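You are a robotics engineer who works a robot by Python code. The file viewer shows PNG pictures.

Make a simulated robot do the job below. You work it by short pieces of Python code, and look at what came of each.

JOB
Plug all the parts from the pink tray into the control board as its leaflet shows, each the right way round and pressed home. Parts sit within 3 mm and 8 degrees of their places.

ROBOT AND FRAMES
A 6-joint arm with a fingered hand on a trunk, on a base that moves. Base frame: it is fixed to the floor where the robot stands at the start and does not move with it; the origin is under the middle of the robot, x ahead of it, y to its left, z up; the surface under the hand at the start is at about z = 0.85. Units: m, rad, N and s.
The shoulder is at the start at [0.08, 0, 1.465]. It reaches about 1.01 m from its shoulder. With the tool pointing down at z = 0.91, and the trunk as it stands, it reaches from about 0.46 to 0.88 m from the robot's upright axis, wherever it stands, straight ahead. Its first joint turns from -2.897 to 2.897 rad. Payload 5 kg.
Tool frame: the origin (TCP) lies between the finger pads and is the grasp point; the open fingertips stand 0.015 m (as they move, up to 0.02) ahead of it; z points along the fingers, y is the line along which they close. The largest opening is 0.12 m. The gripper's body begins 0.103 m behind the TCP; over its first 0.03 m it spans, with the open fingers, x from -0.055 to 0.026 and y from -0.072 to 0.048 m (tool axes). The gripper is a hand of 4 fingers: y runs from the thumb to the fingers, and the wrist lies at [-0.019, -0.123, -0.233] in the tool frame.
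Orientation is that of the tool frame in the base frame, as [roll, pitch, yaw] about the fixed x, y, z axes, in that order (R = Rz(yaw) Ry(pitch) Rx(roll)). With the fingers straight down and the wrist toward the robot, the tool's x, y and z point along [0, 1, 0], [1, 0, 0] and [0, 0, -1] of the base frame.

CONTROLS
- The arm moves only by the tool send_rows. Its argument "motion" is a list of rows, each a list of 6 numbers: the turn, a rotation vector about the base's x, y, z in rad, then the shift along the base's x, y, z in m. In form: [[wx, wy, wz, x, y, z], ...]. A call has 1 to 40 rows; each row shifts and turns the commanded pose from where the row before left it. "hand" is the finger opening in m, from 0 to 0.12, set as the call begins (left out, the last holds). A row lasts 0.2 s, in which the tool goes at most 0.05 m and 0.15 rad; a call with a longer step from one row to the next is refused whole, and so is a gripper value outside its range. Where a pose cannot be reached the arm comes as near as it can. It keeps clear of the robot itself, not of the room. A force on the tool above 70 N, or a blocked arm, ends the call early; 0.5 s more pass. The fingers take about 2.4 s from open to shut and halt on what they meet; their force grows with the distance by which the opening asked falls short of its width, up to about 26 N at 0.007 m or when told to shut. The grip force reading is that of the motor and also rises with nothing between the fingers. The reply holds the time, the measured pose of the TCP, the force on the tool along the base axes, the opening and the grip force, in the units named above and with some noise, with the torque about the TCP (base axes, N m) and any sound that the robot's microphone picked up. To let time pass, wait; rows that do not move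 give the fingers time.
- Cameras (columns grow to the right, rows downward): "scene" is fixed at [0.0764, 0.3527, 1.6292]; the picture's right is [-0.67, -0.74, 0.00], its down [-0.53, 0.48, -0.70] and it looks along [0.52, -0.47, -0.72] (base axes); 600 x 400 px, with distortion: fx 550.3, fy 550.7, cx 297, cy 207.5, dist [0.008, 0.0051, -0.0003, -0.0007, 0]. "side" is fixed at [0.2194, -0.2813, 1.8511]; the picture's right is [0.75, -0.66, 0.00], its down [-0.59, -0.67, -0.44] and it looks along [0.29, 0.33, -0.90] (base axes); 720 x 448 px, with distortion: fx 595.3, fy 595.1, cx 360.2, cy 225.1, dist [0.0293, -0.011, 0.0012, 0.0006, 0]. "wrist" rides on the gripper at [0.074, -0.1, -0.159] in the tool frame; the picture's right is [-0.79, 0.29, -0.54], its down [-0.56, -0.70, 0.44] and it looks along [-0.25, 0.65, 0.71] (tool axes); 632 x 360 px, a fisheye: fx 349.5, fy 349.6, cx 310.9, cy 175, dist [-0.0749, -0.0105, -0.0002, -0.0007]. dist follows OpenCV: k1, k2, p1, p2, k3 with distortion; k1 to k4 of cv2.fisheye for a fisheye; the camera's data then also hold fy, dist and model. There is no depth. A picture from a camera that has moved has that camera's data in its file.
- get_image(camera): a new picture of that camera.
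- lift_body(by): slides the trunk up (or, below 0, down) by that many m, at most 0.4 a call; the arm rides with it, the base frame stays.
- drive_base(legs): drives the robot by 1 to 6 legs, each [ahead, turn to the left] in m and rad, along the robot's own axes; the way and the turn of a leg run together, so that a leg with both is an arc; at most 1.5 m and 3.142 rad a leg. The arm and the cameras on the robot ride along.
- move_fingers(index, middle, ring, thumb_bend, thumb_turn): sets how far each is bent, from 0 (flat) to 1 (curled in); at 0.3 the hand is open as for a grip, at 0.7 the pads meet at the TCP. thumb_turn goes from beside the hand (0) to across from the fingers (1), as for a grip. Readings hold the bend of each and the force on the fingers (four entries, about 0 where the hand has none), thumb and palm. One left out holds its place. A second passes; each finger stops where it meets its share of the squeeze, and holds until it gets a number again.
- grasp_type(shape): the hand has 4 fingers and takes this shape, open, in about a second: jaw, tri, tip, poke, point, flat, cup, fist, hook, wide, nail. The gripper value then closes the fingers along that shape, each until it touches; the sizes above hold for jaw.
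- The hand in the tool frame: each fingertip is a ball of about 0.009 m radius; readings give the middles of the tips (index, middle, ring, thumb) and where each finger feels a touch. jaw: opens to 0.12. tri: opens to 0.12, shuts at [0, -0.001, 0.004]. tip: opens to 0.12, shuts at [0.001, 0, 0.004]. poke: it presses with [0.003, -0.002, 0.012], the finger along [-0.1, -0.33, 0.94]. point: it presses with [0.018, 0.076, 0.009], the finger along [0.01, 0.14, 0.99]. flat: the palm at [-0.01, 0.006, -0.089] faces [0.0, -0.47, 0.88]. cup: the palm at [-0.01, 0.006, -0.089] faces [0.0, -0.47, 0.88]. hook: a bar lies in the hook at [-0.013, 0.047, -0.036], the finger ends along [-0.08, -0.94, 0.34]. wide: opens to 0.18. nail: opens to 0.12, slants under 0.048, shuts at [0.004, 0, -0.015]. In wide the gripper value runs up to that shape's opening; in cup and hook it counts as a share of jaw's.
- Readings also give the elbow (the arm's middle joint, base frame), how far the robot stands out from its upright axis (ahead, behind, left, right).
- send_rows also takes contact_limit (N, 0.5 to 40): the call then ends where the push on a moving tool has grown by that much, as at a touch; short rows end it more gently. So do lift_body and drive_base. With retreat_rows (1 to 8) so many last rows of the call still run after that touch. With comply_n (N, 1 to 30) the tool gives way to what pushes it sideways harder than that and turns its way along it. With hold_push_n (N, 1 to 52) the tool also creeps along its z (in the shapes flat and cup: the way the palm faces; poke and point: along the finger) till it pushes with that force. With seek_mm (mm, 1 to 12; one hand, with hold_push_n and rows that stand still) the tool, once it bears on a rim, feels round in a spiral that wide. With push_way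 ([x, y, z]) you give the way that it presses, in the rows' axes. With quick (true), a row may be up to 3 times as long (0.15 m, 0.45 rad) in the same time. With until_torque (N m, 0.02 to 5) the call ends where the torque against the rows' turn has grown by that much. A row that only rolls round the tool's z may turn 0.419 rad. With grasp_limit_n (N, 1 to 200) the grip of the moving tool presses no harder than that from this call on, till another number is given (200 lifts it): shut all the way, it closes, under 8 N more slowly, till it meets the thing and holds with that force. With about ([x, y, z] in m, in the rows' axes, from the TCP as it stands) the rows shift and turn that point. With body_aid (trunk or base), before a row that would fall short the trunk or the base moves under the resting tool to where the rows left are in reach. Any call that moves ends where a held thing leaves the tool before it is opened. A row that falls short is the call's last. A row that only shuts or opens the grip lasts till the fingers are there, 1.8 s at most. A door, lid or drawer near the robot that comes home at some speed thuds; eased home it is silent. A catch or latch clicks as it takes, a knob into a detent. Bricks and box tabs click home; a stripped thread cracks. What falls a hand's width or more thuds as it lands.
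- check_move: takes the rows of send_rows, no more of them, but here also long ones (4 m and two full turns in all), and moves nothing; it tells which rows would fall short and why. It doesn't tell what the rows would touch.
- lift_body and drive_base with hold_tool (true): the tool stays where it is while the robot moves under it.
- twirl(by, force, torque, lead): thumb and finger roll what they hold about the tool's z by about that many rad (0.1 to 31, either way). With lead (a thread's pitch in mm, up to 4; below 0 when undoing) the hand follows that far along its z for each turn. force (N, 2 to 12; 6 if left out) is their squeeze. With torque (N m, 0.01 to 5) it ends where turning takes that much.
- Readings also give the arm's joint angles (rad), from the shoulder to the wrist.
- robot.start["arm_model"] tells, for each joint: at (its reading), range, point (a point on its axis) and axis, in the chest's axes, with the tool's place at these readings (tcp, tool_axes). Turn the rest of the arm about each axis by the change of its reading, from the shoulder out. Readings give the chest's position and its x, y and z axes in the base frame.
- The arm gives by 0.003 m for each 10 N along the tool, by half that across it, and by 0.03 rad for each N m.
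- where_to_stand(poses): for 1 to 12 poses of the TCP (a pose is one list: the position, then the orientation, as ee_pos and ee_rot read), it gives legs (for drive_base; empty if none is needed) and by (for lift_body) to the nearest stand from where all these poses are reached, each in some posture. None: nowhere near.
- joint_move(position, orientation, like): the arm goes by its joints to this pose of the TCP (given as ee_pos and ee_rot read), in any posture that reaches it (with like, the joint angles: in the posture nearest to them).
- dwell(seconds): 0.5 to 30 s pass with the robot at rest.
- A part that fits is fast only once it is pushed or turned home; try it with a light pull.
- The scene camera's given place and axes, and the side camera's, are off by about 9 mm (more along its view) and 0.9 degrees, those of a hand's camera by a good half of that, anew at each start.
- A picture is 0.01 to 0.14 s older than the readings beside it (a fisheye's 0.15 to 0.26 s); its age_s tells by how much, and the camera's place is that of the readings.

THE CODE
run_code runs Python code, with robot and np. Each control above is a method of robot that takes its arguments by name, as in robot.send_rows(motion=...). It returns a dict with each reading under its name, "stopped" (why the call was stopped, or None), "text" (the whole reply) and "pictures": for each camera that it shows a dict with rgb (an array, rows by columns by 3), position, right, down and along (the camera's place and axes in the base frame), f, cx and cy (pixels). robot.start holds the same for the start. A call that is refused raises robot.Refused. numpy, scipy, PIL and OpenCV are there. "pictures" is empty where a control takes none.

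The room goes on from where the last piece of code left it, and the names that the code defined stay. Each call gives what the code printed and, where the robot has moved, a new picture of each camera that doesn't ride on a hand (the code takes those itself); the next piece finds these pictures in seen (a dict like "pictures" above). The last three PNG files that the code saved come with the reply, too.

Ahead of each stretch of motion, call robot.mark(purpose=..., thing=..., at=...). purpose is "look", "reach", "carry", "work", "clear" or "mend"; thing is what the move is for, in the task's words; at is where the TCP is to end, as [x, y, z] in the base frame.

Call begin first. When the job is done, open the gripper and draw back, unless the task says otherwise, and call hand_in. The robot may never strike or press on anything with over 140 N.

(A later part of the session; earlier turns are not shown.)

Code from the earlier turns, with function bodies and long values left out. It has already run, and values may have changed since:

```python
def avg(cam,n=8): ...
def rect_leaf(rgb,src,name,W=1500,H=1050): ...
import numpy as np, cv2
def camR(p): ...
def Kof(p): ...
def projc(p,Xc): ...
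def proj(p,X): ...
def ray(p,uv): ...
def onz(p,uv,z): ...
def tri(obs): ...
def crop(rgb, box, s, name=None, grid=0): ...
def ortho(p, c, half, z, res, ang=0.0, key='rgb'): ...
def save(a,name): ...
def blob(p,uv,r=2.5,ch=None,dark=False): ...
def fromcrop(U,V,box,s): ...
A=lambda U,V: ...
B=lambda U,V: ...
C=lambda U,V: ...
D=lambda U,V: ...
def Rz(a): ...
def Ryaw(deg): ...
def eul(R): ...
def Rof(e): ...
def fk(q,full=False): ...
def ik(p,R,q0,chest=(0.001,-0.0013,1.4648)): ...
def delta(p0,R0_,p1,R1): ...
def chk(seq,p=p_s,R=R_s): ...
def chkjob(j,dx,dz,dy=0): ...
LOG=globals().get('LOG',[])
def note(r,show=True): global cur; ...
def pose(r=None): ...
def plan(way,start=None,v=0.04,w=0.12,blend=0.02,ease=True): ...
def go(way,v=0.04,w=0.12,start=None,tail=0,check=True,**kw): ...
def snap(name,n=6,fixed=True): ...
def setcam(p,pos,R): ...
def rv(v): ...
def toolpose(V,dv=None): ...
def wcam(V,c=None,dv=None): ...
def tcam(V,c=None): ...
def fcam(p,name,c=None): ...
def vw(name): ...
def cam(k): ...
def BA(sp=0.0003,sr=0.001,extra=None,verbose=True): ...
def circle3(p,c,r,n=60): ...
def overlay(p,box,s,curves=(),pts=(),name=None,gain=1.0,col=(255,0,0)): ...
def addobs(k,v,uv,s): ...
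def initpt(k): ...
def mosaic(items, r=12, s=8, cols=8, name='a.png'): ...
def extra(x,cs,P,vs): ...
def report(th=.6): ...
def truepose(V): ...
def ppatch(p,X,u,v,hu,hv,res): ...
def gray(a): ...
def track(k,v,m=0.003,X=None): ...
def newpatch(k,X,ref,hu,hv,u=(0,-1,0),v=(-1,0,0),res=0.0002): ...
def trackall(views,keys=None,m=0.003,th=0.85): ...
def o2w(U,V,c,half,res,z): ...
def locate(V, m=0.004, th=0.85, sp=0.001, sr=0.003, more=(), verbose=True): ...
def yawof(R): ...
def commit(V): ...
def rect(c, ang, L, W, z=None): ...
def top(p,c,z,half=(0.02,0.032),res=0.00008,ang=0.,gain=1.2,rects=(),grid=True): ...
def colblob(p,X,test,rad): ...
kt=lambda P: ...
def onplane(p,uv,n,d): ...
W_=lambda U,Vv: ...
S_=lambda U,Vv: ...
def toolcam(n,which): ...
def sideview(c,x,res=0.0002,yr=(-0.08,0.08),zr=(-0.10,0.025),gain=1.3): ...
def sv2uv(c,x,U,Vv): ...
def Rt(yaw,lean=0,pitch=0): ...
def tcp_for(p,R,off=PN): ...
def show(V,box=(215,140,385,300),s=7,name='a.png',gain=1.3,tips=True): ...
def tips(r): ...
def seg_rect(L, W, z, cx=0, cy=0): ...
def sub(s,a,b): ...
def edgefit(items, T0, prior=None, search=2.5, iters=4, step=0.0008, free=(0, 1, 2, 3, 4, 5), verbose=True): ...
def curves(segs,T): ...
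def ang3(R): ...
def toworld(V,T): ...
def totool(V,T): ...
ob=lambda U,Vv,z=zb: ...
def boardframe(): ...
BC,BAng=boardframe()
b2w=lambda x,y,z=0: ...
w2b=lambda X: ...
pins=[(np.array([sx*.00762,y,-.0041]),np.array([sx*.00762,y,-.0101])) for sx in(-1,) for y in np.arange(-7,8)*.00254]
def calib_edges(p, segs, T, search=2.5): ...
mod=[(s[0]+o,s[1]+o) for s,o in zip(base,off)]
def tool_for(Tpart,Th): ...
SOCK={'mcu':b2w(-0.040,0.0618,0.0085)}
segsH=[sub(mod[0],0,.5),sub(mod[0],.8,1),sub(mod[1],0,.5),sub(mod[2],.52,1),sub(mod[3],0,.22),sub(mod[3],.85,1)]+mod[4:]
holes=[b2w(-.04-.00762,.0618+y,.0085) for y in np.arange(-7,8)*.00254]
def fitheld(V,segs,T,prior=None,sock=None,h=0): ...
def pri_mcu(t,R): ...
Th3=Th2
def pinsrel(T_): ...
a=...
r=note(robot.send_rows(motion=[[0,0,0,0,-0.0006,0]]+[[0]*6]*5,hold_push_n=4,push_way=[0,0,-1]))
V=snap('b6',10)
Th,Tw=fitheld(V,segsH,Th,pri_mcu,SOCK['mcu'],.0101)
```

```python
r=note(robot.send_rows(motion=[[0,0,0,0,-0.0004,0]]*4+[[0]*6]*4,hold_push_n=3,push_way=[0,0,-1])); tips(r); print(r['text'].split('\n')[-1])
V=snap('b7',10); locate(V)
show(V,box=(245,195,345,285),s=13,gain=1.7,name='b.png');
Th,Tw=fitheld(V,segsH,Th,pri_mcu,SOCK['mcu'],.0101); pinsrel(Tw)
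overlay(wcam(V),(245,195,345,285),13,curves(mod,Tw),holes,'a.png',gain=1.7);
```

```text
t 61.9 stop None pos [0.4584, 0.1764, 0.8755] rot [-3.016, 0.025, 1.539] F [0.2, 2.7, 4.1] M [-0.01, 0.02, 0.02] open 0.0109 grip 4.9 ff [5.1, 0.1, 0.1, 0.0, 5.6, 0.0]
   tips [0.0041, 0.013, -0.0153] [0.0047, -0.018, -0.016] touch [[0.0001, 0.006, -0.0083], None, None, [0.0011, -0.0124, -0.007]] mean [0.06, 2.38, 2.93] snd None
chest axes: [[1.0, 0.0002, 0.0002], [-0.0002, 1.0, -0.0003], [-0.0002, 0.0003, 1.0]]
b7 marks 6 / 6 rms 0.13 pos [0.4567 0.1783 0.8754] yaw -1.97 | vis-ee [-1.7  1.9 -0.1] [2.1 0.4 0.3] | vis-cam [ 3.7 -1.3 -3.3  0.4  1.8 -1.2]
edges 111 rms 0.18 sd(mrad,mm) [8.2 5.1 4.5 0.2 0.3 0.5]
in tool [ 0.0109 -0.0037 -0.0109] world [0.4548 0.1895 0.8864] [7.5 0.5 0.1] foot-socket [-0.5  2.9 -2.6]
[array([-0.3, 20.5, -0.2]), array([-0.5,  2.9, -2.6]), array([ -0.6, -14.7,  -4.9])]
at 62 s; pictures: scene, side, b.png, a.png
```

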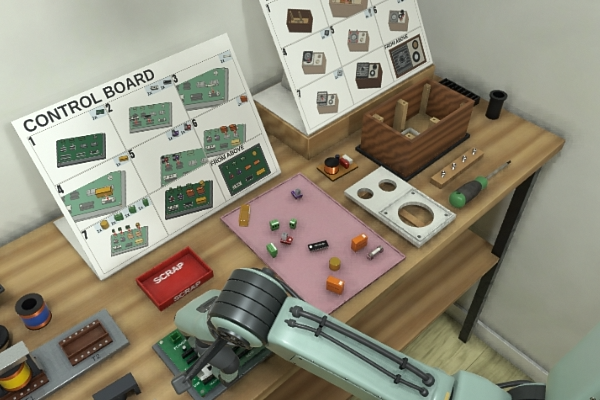

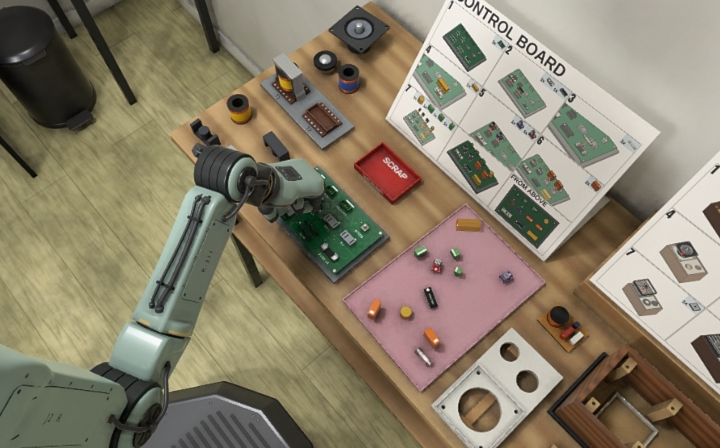

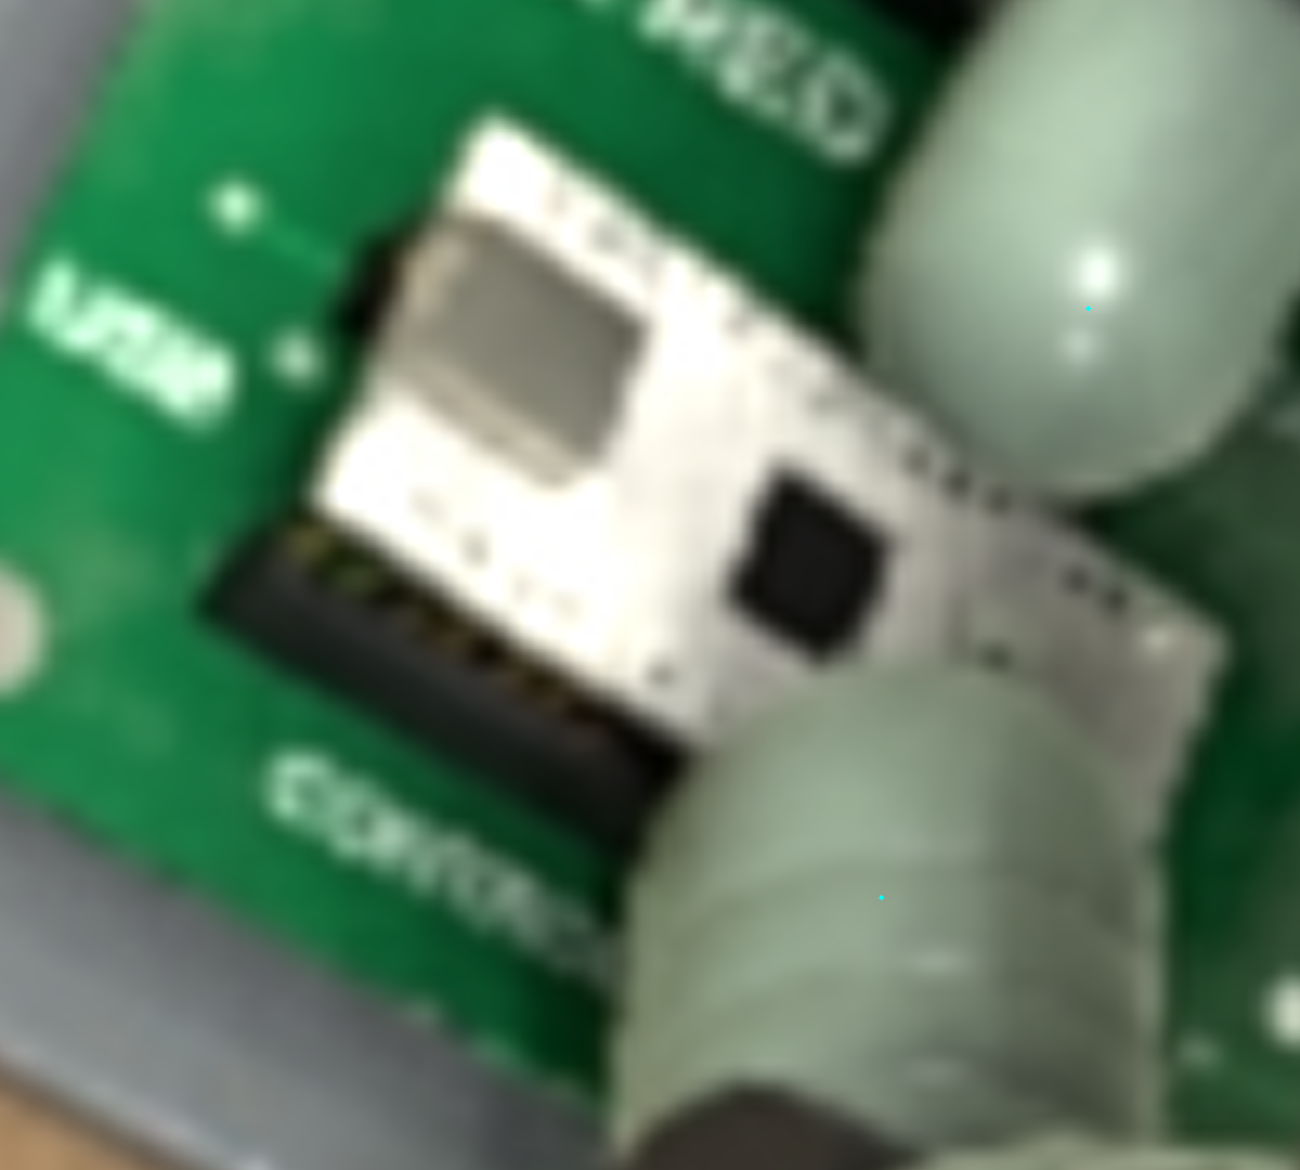

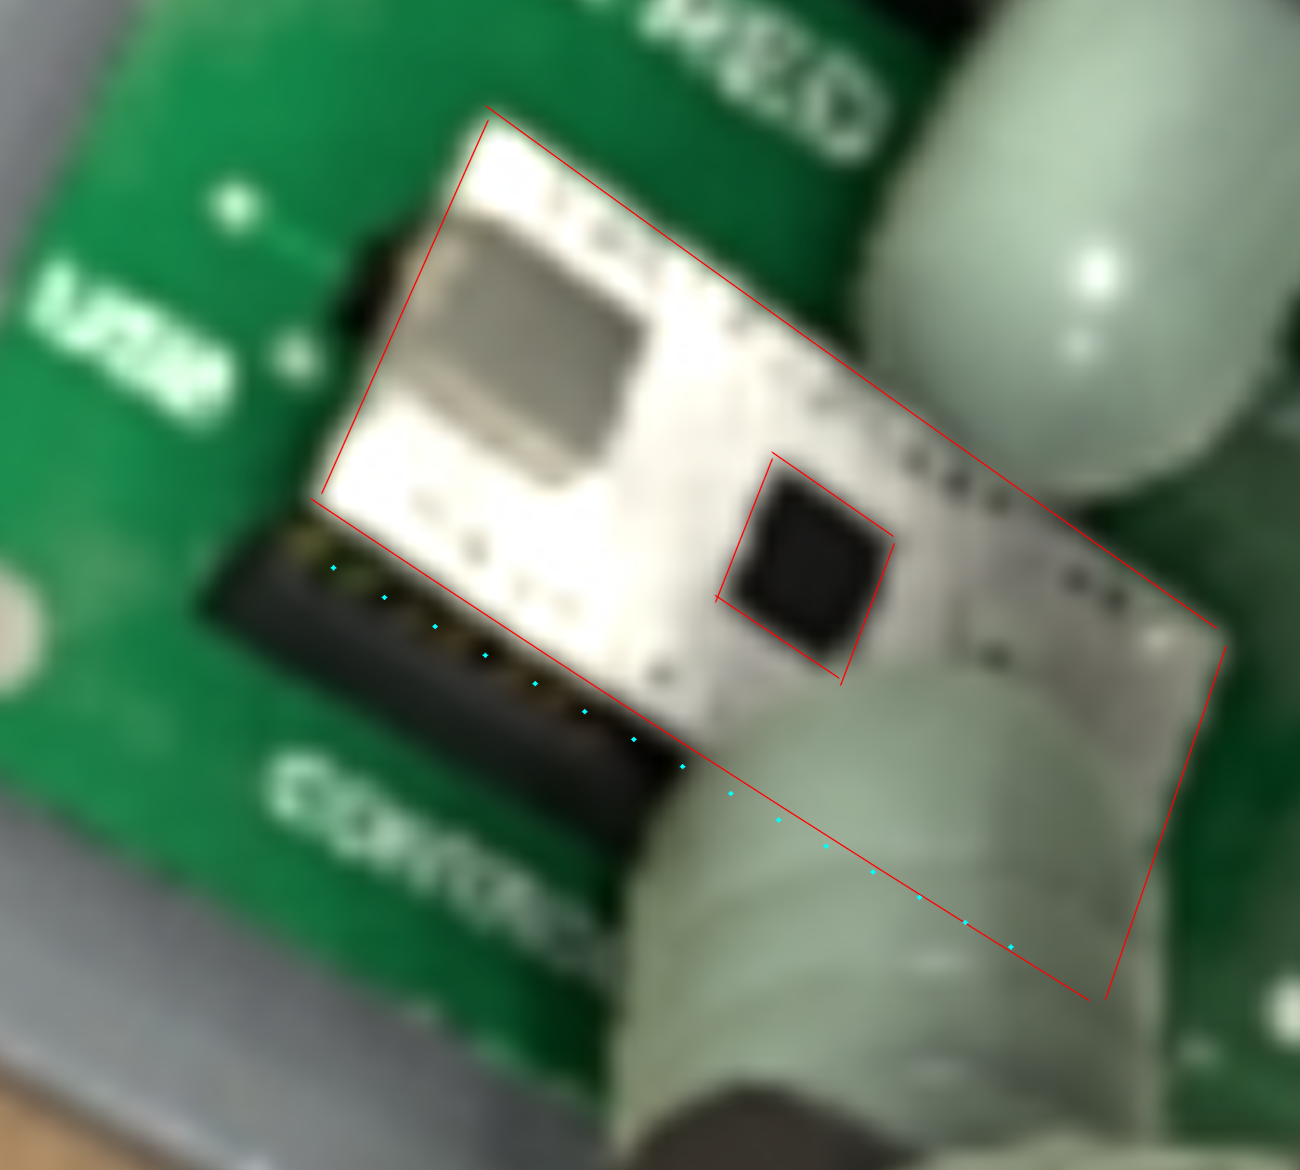

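```python
r=note(robot.send_rows(motion=[[0,0,0,0,-0.0003,0.0003]]*3+[[0,0,0,0,-0.0004,0]]*2+[[0]*6]*4)); tips(r); print(r['text'].split('\n')[-1])
V=snap('b8',10); locate(V)
Th,Tw=fitheld(V,segsH,Th,pri_mcu,SOCK['mcu'],.0101); pinsrel(Tw)
overlay(wcam(V),(245,195,345,285),13,curves(mod,Tw),holes,'a.png',gain=1.7);
```

```text
t 63.7 stop None pos [0.4579, 0.1769, 0.8768] rot [-3.016, 0.025, 1.539] F [-0.7, 5.2, 2.2] M [-0.03, -0.01, -0.02] open 0.0108 grip 5.0 ff [5.6, 0.0, 0.0, 0.0, 6.6, 0.0]
   tips [0.0041, 0.013, -0.0153] [0.0047, -0.018, -0.016] touch [[-0.0006, 0.0057, -0.0083], None, None, [-0.0007, -0.0125, -0.0078]] mean [-0.05, 5.36, 2.5] snd None
chest axes: [[1.0, 0.0002, 0.0002], [-0.0002, 1.0, -0.0006], [-0.0002, 0.0006, 1.0]]
b8 marks 7 / 7 rms 0.20 pos [0.4567 0.1779 0.8756] yaw -1.94 | vis-ee [-1.2  1.  -1.2] [1.5 0.8 0.8] | vis-cam [ 1.   1.5 -2.7  1.   1.3 -1.2]
edges 112 rms 0.17 sd(mrad,mm) [8.  5.1 4.6 0.2 0.3 0.5]
in tool [ 0.0111 -0.0037 -0.0108] world [0.4547 0.1894 0.8866] [7.7 0.2 0.1] foot-socket [-0.5  2.8 -2.4]
[array([-0.4, 20.4, -0. ]), array([-0.5,  2.8, -2.4]), array([ -0.6, -14.8,  -4.8])]
at 64 s; pictures: scene, side, a.png
```

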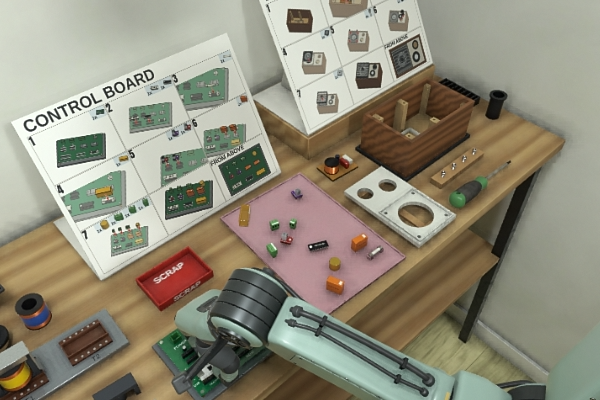

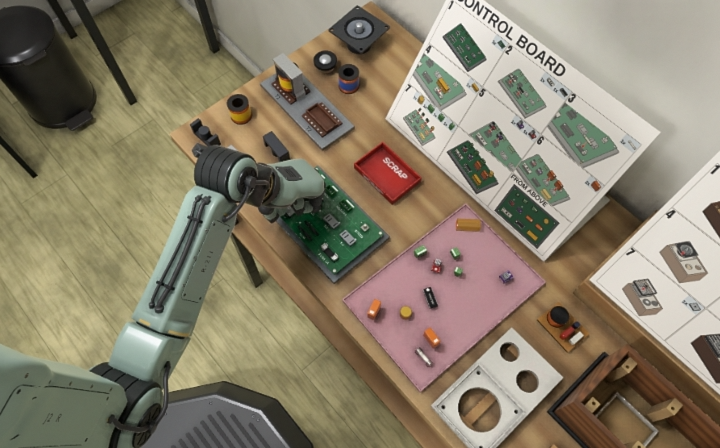

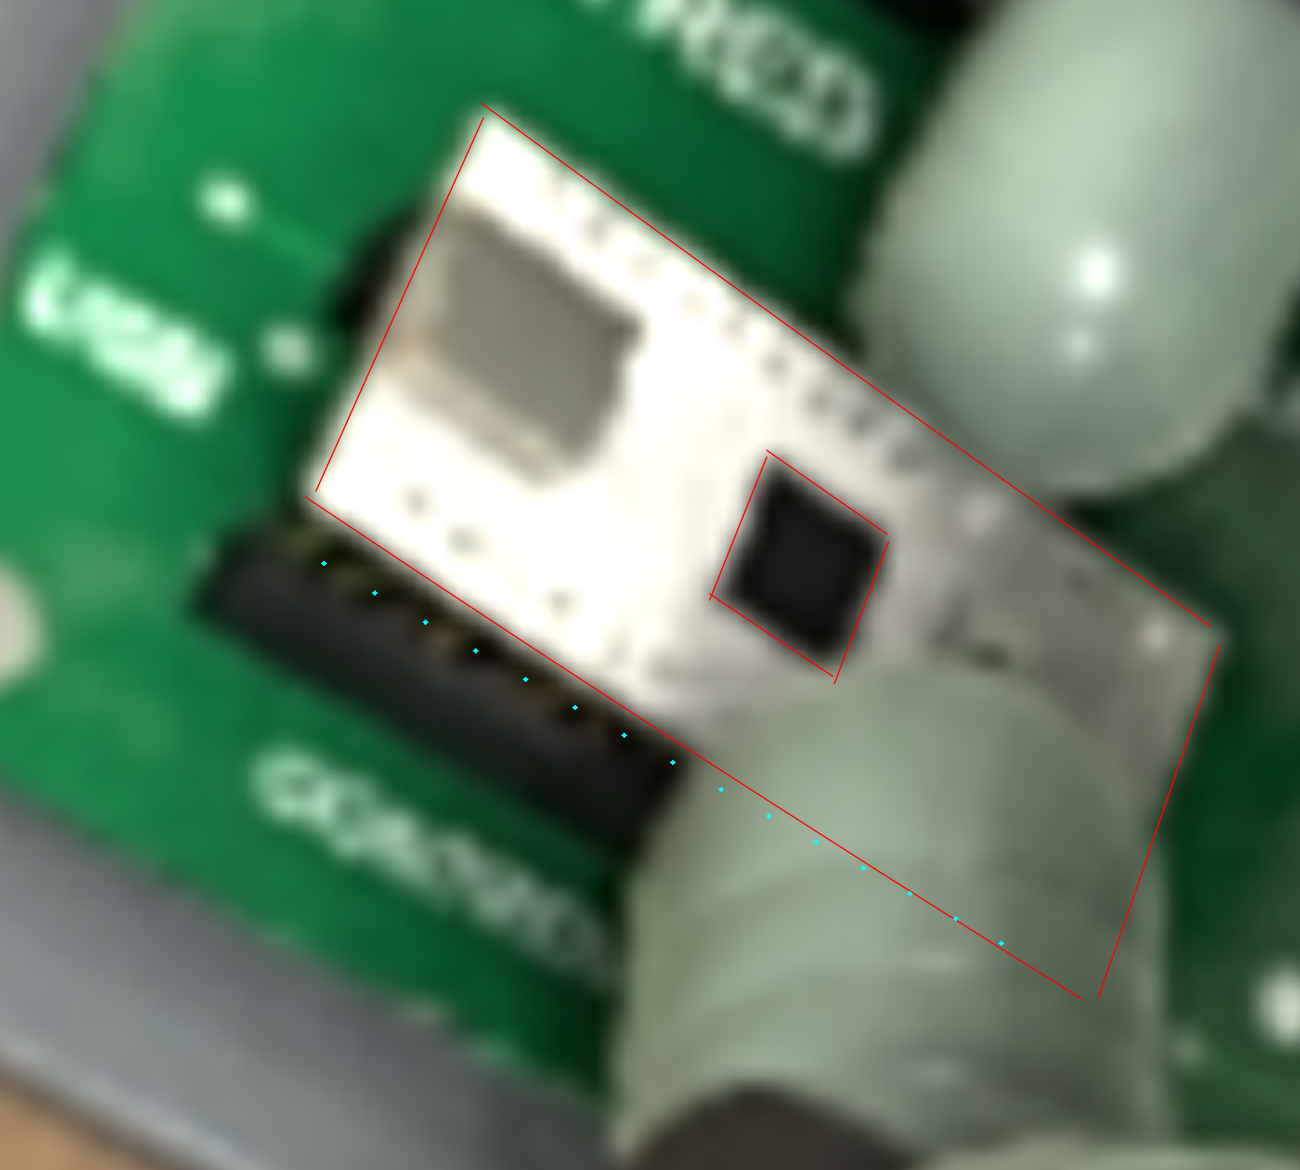

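```python
robot.mark(purpose='mend',thing='controller module, canted in its socket',at=[0.456,0.177,0.879])
r=note(robot.send_rows(motion=[[0,0,0,0,0.0006,0.0004]]*2+[[0]*6]*3),False); print(r['mean force'],r['ee_pos'],r['opening'])
for i in range(4):
    r=note(robot.send_rows(motion=[[0,0,0,0,0,0.0008]]+[[0]*6]*3),False); print(r['mean force'],r['ee_pos'],r['opening'],r['finger forces'],r['stopped'])
    if r['mean force'][2]<-3 or abs(r['mean force'][1])<0.6 or r['stopped']: break
V=snap('b9',10); locate(V); tips(r)
Th,Tw=fitheld(V,segsH,Th,pri_mcu,SOCK['mcu'],.0101); pinsrel(Tw)
overlay(wcam(V),(245,195,345,285),13,curves(mod,Tw),holes,'a.png',gain=1.7);
```

```text
[0.02, 3.84, 0.64] [0.4579, 0.1769, 0.8769] 0.0106
[0.46, 3.45, 1.03] [0.4579, 0.177, 0.8769] 0.0106 [5.2, 0.0, 0.1, 0.1, 5.6, 0.0] None
[0.39, 3.55, -1.36] [0.4578, 0.1772, 0.8771] 0.0105 [5.4, 0.0, 0.0, 0.0, 4.8, 0.0] None
[1.03, 3.28, -1.5] [0.4567, 0.1762, 0.8788] 0.0104 [5.5, 0.0, 0.0, 0.0, 4.3, 0.0] None
[1.18, 3.45, -1.24] [0.4566, 0.1762, 0.8788] 0.0104 [5.4, 0.1, 0.0, 0.1, 4.3, 0.0] None
b9 marks 6 / 6 rms 0.09 pos [0.4559 0.1774 0.8772] yaw -2.05 | vis-ee [-0.7  1.2 -1.6] [ 1.6  2.4 -1. ] | vis-cam [ 3.6  1.5 -3.6  0.3  1.4 -1.5]
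   tips [0.0048, 0.0146, -0.0141] [0.0033, -0.0174, -0.0169] touch [[-0.0005, 0.0075, -0.0071], None, None, [0.0, -0.0116, -0.0064]] mean [1.18, 3.45, -1.24] snd None
edges 111 rms 0.21 sd(mrad,mm) [8.3 5.2 4.7 0.2 0.3 0.5]
in tool [ 0.0119 -0.0032 -0.0101] world [0.4544 0.1895 0.8873] [ 8.1  0.7 -0.2] foot-socket [-1.   3.  -1.7]
[array([-0.7, 20.6,  0.8]), array([-0.9,  3. , -1.7]), array([ -1.2, -14.6,  -4.2])]
at 69 s; pictures: scene, side, a.png
```

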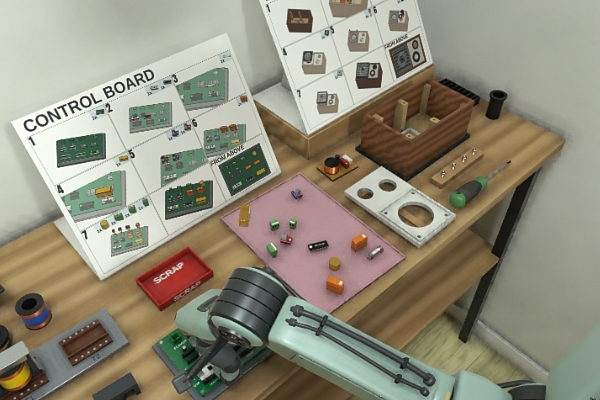

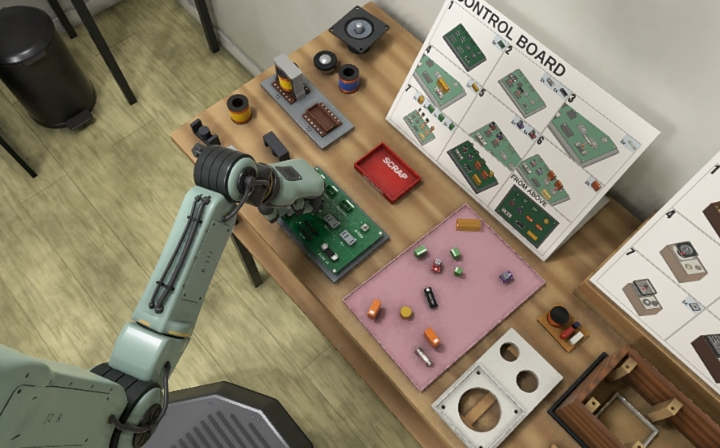

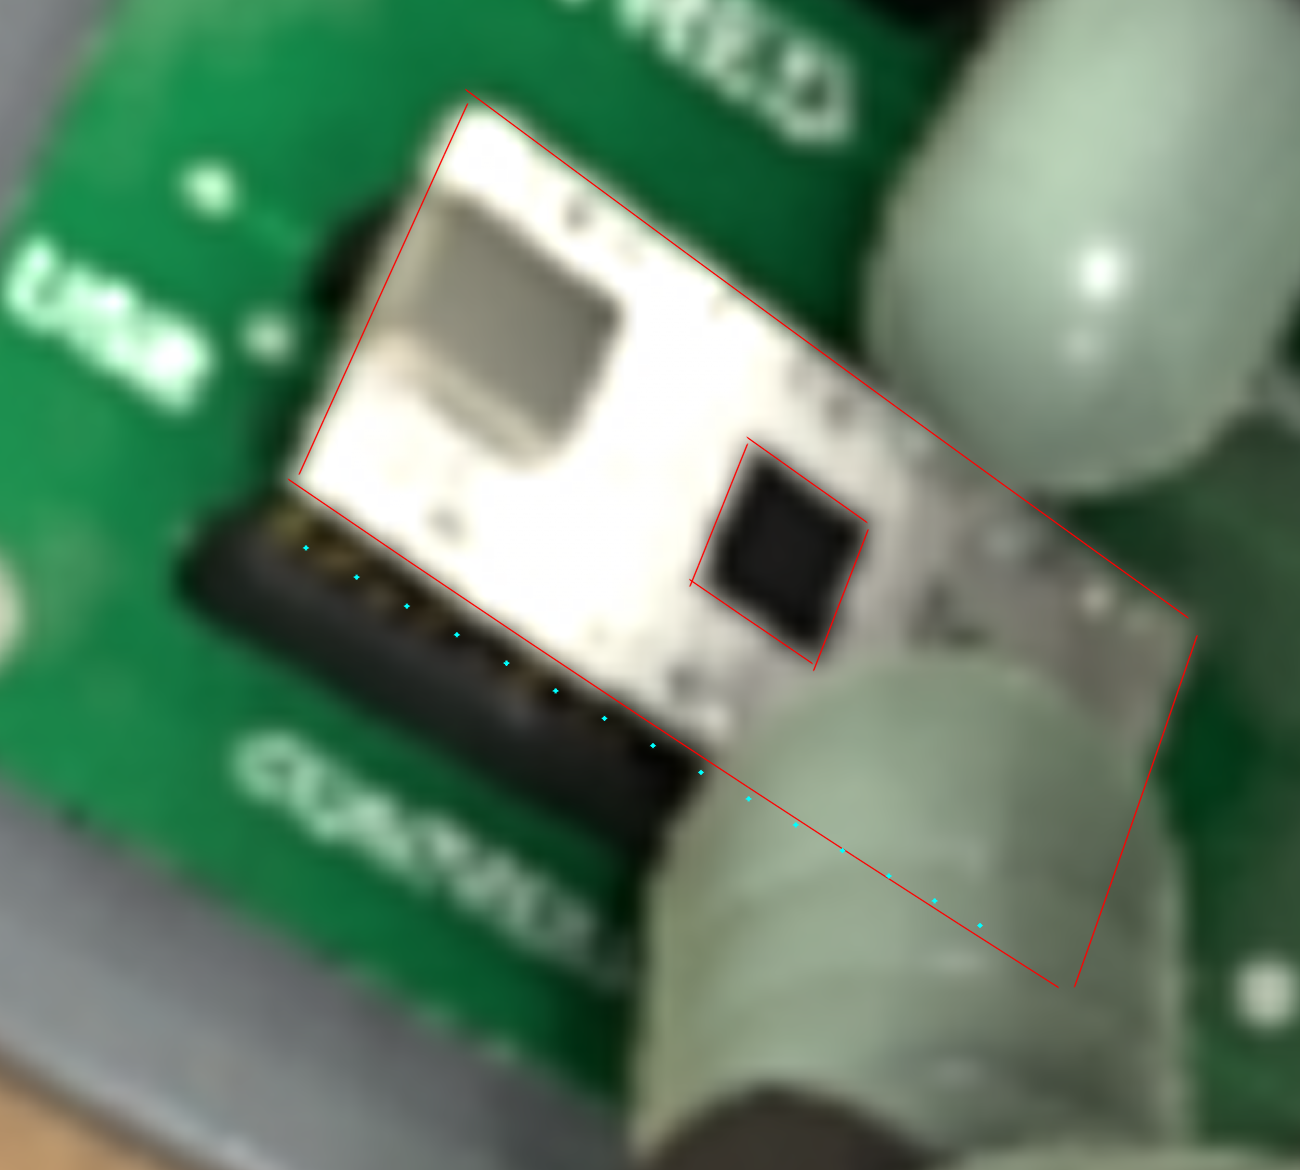

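```python
ks=set(); 
for l in LOG: ks|=set(l)
print(ks)
for l in LOG:
    for line in l['text'].split('\n'):
        if ':' not in line or line.split(':')[0] not in l: print(l['clock'],line)
print(LOG[-1]['text'])
```

```text
{'fingertips', 'trunk travel left (down, up)', 'robot x, y, heading', 'clock', 'mean force', 'opening', 'moment', 'shape', 'joint angles', 'grip_force', 'elbow', 'stopped in row 5', "joints allow a turn about the tool's z of", 'stopped in row 11', 'chest axes', 'arm_model', 'stopped', 'finger forces', 'stands out', 'bend', 'text', 'contact_force', 'ee_rot', 'stopped in row 4', 'chest position', 'stopped in row 12', 'ee_pos', 'touch'}
clock: 68.5
ee_pos: [0.4566, 0.1762, 0.8788]
ee_rot: [-3.015, 0.025, 1.539]
contact_force: [1.1, 3.0, -2.2]
mean force: [1.18, 3.45, -1.24]
moment: [-0.04, -0.01, 0.0]
opening: 0.0104
grip_force: 4.6
shape: nail
bend: [0.74, 0.99, 1.0, 0.48, 1.0]
finger forces: [5.4, 0.1, 0.0, 0.1, 4.3, 0.0]
fingertips: [[0.0048, 0.0146, -0.0141], [-0.011, -0.0039, -0.0668], [-0.0325, -0.0061, -0.0762], [0.0033, -0.0174, -0.0169]]
touch: [[-0.0005, 0.0075, -0.0071], -, -, [0.0, -0.0116, -0.0064]]
joint angles: [-0.464, -0.009, 0.0, 1.894, -0.26, -1.435, 0.464]
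elbow: [0.0654, 0.0163, 1.0589]
joints allow a turn about the tool's z of: [1.047, -2.094]
trunk travel left (down, up): [-0.744, 0.096]
robot x, y, heading: [-0.0457, -0.001, -0.002]
stands out: [0.576, 0.296, 0.338, 0.338]
chest position: [-0.0466, 0.0001, 1.4653]
chest axes: [[1.0, 0.0001, -0.0002], [-0.0001, 1.0, -0.0005], [0.0002, 0.0005, 1.0]]
at 69 s; pictures: none, as the robot has not moved
```

```python
robot.mark(purpose='work',thing='controller module, press home',at=[0.456,0.192,0.882])
r=note(robot.send_rows(motion=[[0,0,0,0.0003,0.0009,-0.0003]]*2)); 
r=note(robot.send_rows(motion=[[0]*6]*2,hand=0.022)); tips(r)
V=snap('b10',10); locate(V); P,R=toolpose(V)
T_=edgefit([(wcam(V),segsH,1)],Tw,prior=lambda t,R_:np.array([(t[0]-SOCK['mcu'][0])/.0003])); print(T_[0],ang3(T_[1])); pinsrel(T_)
overlay(wcam(V),(245,195,345,285),13,curves(mod,T_),holes,'a.png',gain=1.7);
```

```text
t 69.1 stop None pos [0.4568, 0.1766, 0.8791] rot [-3.013, 0.026, 1.538] F [-1.0, -1.3, -1.4] M [-0.02, -0.03, -0.01] open 0.0103 grip 5.0 ff [3.7, 0.0, 0.0, 0.1, 5.1, 0.1]
t 70.5 stop None pos [0.4589, 0.1772, 0.8796] rot [-3.013, 0.026, 1.538] F [0.3, 0.0, 0.6] M [0.03, 0.01, 0.03] open 0.0216 grip 0.0 ff [0.0, 0.0, 0.0, 0.0, 0.0, 0.1]
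   tips [0.0038, 0.0202, -0.0132] [0.0031, -0.021, -0.0166] touch None mean [-0.67, -0.23, -0.58] snd None
b10 marks 6 / 6 rms 0.12 pos [0.457  0.1788 0.8783] yaw -2.10 | vis-ee [-1.9  1.6 -1.3] [ 1.6  1.3 -0.7] | vis-cam [ 2.   3.6 -4.9  0.6  0.7  0.3]
edges 112 rms 0.15 sd(mrad,mm) [5.6 8.5 3.8 0.2 0.2 0.5]
[0.4551 0.1891 0.8862] [ 6.6 -0.3 -0. ]
[array([ 0.1, 20. , -0.8]), array([-0. ,  2.4, -2.9]), array([ -0.2, -15.3,  -4.9])]
at 71 s; pictures: scene, side, a.png
```

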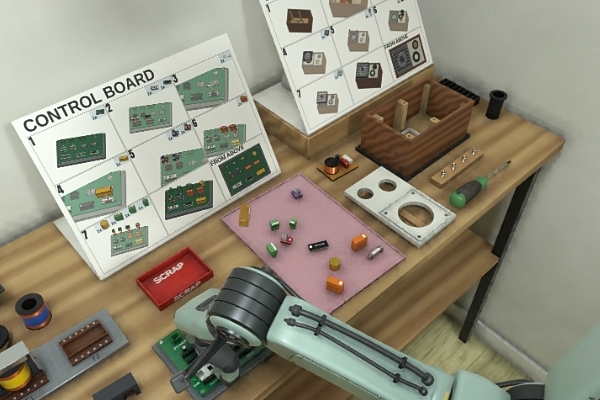

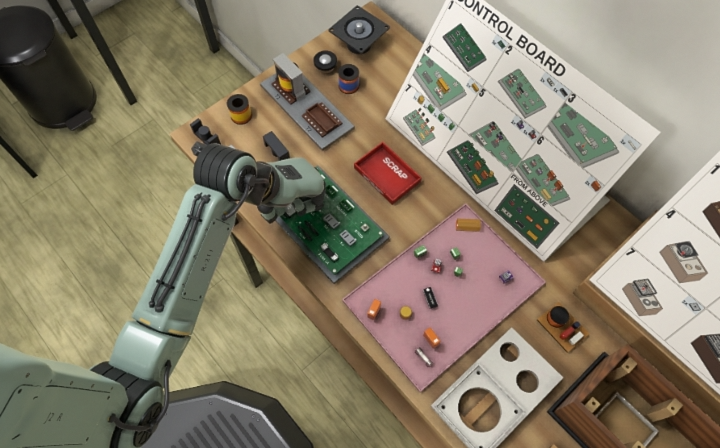

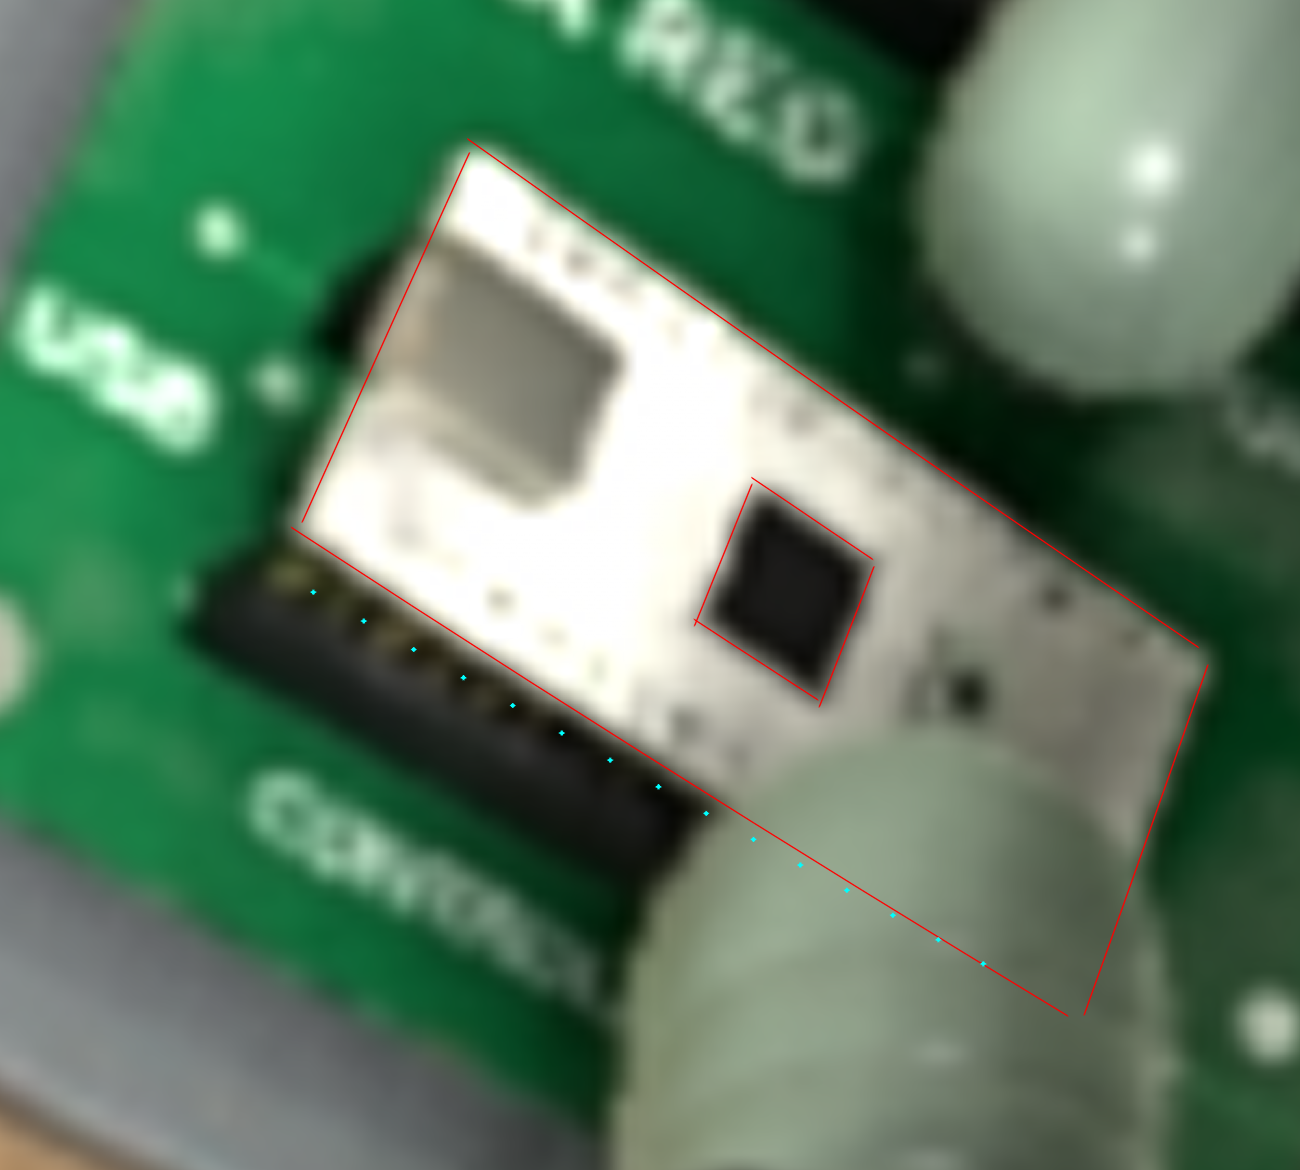

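```python
NB=np.array([0.0037,-0.001,-0.0050])   # underside of the shut nails
Rp=Rt(0.4,0,-2)
top_pt=T_[0]+T_[1]@np.array([0,0.006,0])
r=go([(P+[0,0.001,0.011],R)],v=0.008,start=(P,R))
r=go([(top_pt+[0,0,0.007]-Rp@NB,Rp)],v=0.005,w=0.04,start=(P+[0,0.001,0.011],R),hand=0.0,tail=1); tips(r)
r=note(robot.send_rows(motion=[[0,0,0,0,0,-0.002]]*2+[[0,0,0,0,0,-0.001]]*7+[[0]*6]*2,contact_limit=2.5)); tips(r)
V=snap('b11',8); locate(V); P,R=toolpose(V); print('nails',(w2b(P+R@NB)-[-.04,.0618,.0085])*1000)
show(V,box=(245,195,345,285),s=11,gain=1.7);
```

```text
t 71.6 stop None pos [0.4594, 0.1803, 0.8907] rot [-3.013, 0.026, 1.538] F [0.6, 0.7, 0.0] M [0.0, -0.01, -0.02] open 0.0216 grip 0.1 ff [0.0, 0.0, 0.0, 0.1, 0.0, 0.0]
t 73.4 stop None pos [0.4589, 0.1888, 0.8902] rot [3.109, 0.0, 1.574] F [0.1, -0.4, 0.4] M [0.02, -0.02, -0.02] open 0.0 grip 4.9 ff [0.0, 0.0, 0.0, 0.0, 0.1, 0.1]
   tips [0.0055, 0.0049, -0.0148] [0.0035, -0.0098, -0.0166] touch None mean None snd None
t 74.7 stop stopped in row 4: the force on the tool changed by as much as was asked; the commanded pose now lies on the row's line, as far along as the tool got pos [0.4597, 0.1905, 0.8873] rot [3.109, -0.001, 1.574] F [-0.1, 0.1, 0.9] M [0.02, 0.01, -0.02] open 0.0 grip 5.4 ff [0.1, 0.1, 0.0, 0.1, 0.1, 0.0]
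   tips [0.0055, 0.0049, -0.0148] [0.0035, -0.0098, -0.0166] touch None mean None snd None
b11 marks 5 / 5 rms 0.17 pos [0.4569 0.191  0.8854] yaw 0.19 | vis-ee [-2.8  0.5 -1.9] [0.8 0.6 0.2] | vis-cam [ 0.9  3.3 -4.6 -1.3  0.  -1. ]
nails [ 0.5717  6.7153 11.3872]
at 75 s; pictures: scene, side, a.png
```

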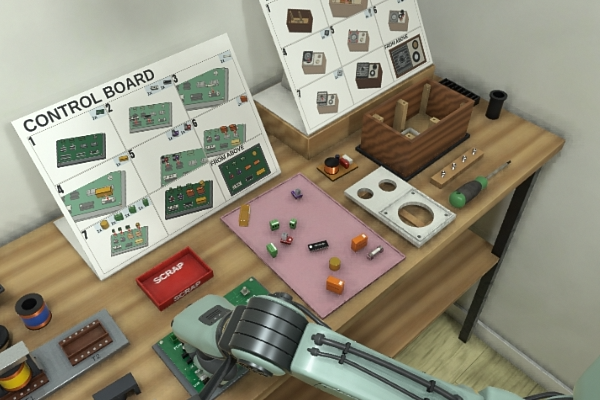

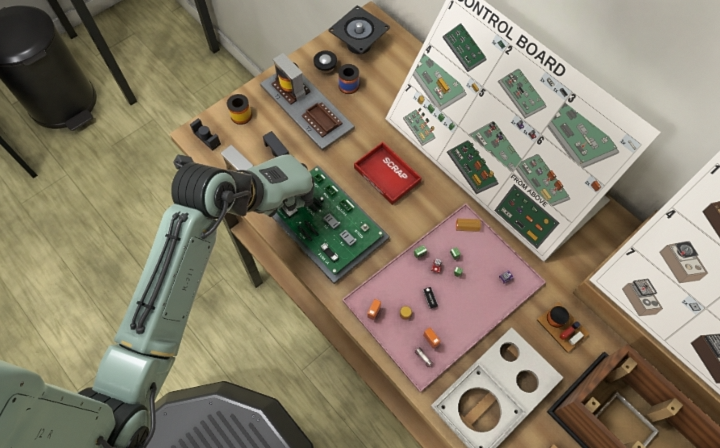

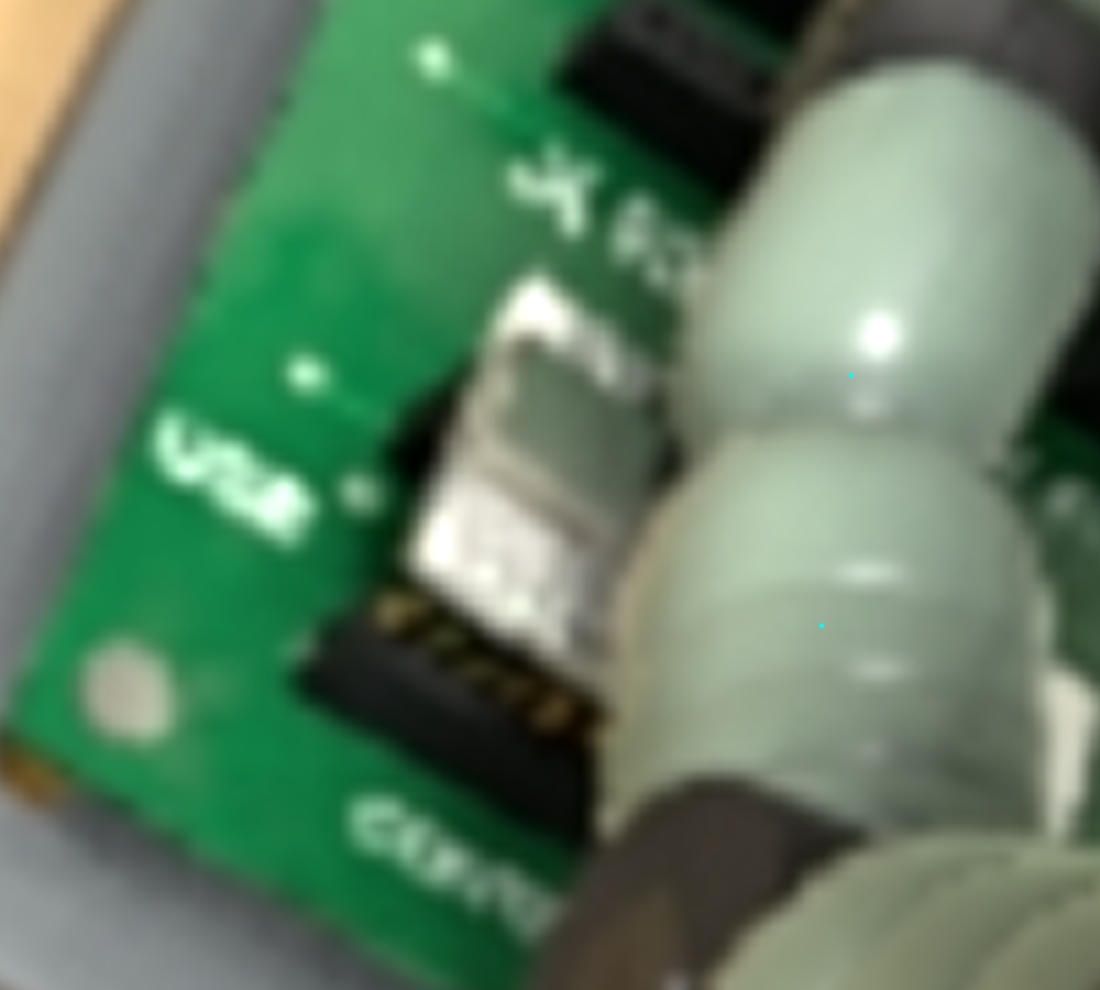

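```python
r=note(robot.send_rows(motion=[[0]*6]*8,hold_push_n=6,push_way=[0,0,-1])); tips(r); print(r['text'].split('\n')[-1])
V=snap('b12',8); locate(V); P,R=toolpose(V); print('nails',(w2b(P+R@NB)-[-.04,.0618,.0085])*1000)
show(V,box=(245,195,345,285),s=11,gain=1.7);
```

```text
t 76.5 stop None pos [0.4586, 0.1896, 0.8854] rot [3.103, -0.006, 1.574] F [0.6, -2.2, 5.9] M [0.08, -0.05, -0.06] open 0.0 grip 4.9 ff [0.0, 0.1, 0.0, 0.0, 0.0, 0.0]
   tips [0.0057, 0.0045, -0.016] [0.0035, -0.0098, -0.0166] touch None mean [0.23, -1.2, 4.69] snd None
chest axes: [[1.0, 0.0, 0.0004], [0.0, 1.0, 0.0005], [-0.0004, -0.0005, 1.0]]
b12 marks 5 / 5 rms 0.21 pos [0.4576 0.1909 0.8842] yaw 0.18 | vis-ee [-1.   1.3 -1.2] [0.9 1.6 0.2] | vis-cam [ 2.1  2.  -3.4 -0.1  0.6 -1.2]
nails [ 1.2199  6.6572 10.1571]
at 76 s; pictures: scene, side, a.png
```

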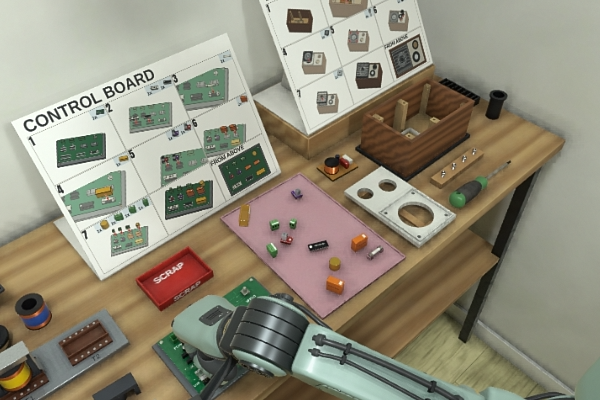

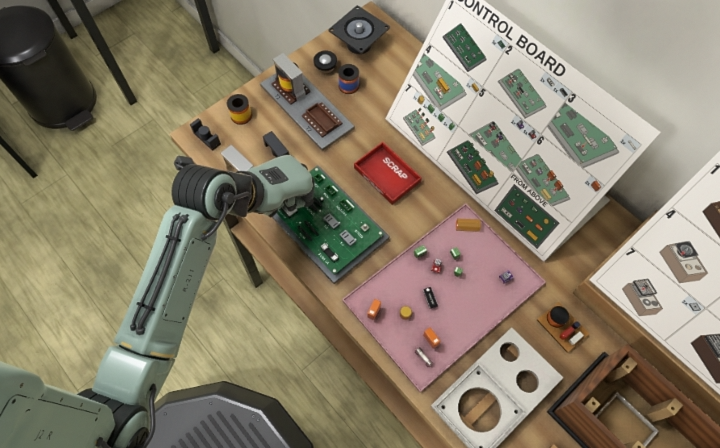

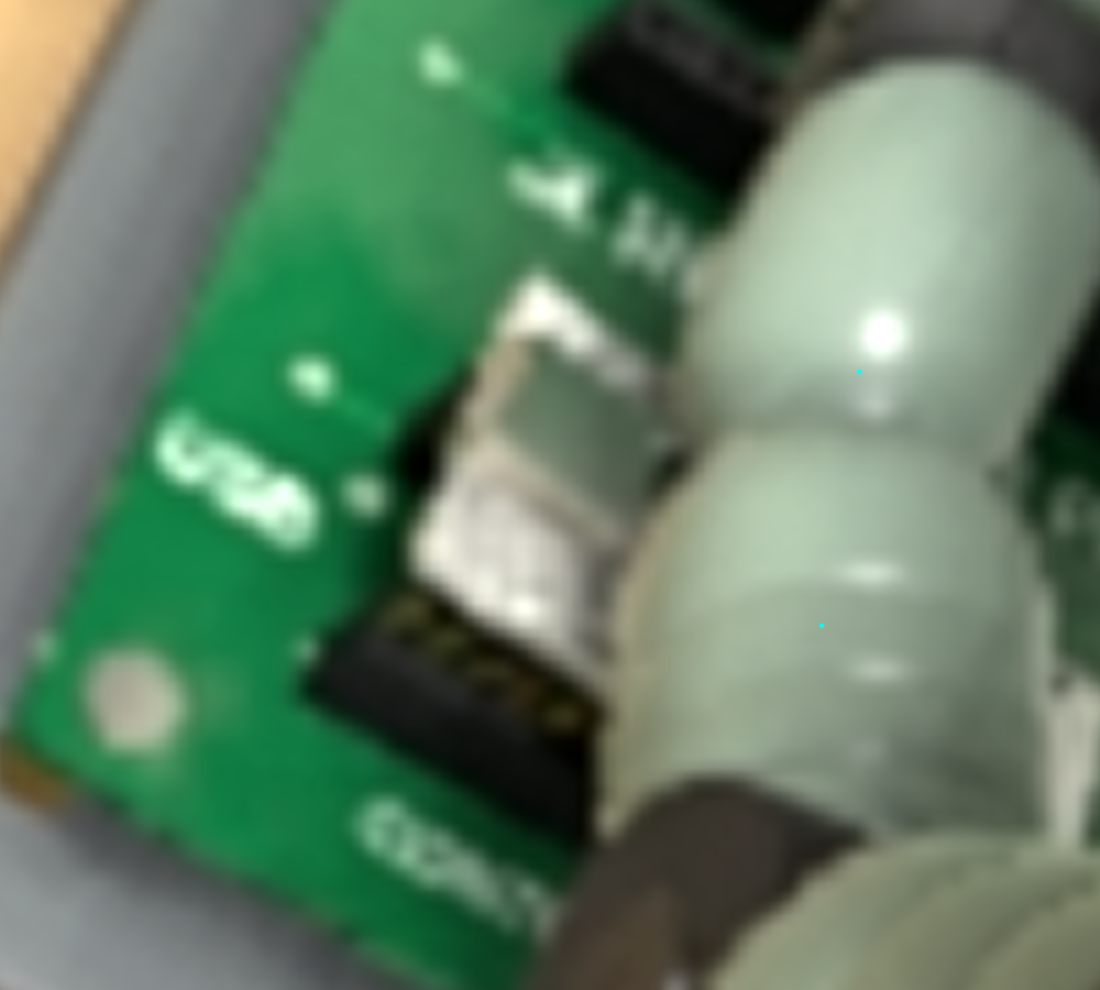

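```python
r=note(robot.send_rows(motion=[[0]*6]*8,hold_push_n=12,push_way=[0,0,-1])); tips(r); print(r['text'].split('\n')[-1])
V=snap('b13',8); locate(V); P,R=toolpose(V); print('nails',(w2b(P+R@NB)-[-.04,.0618,.0085])*1000)
show(V,box=(245,195,345,285),s=11,gain=1.7);
```

```text
t 78.2 stop None pos [0.4595, 0.191, 0.8844] rot [3.099, -0.01, 1.575] F [-0.5, -2.8, 11.8] M [0.15, 0.0, 0.01] open 0.0 grip 4.8 ff [18.8, 0.1, 0.0, 0.1, 0.0, 0.1]
   tips [0.0061, 0.0038, -0.016] [0.0035, -0.0098, -0.0166] touch [[0.0084, -0.0005, -0.0114], None, None, None] mean [-0.05, -3.7, 10.59] snd None
chest axes: [[1.0, 0.0001, 0.0009], [-0.0001, 1.0, 0.0008], [-0.0009, -0.0008, 1.0]]
b13 marks 5 / 5 rms 0.17 pos [0.4581 0.1909 0.8832] yaw 0.17 | vis-ee [-1.4 -0.1 -1.2] [ 0.8  1.3 -0.8] | vis-cam [ 1.1  2.2 -2.9 -0.7 -0.1 -0.8]
nails [1.7068 6.6432 9.1453]
at 78 s; pictures: scene, side, a.png
```

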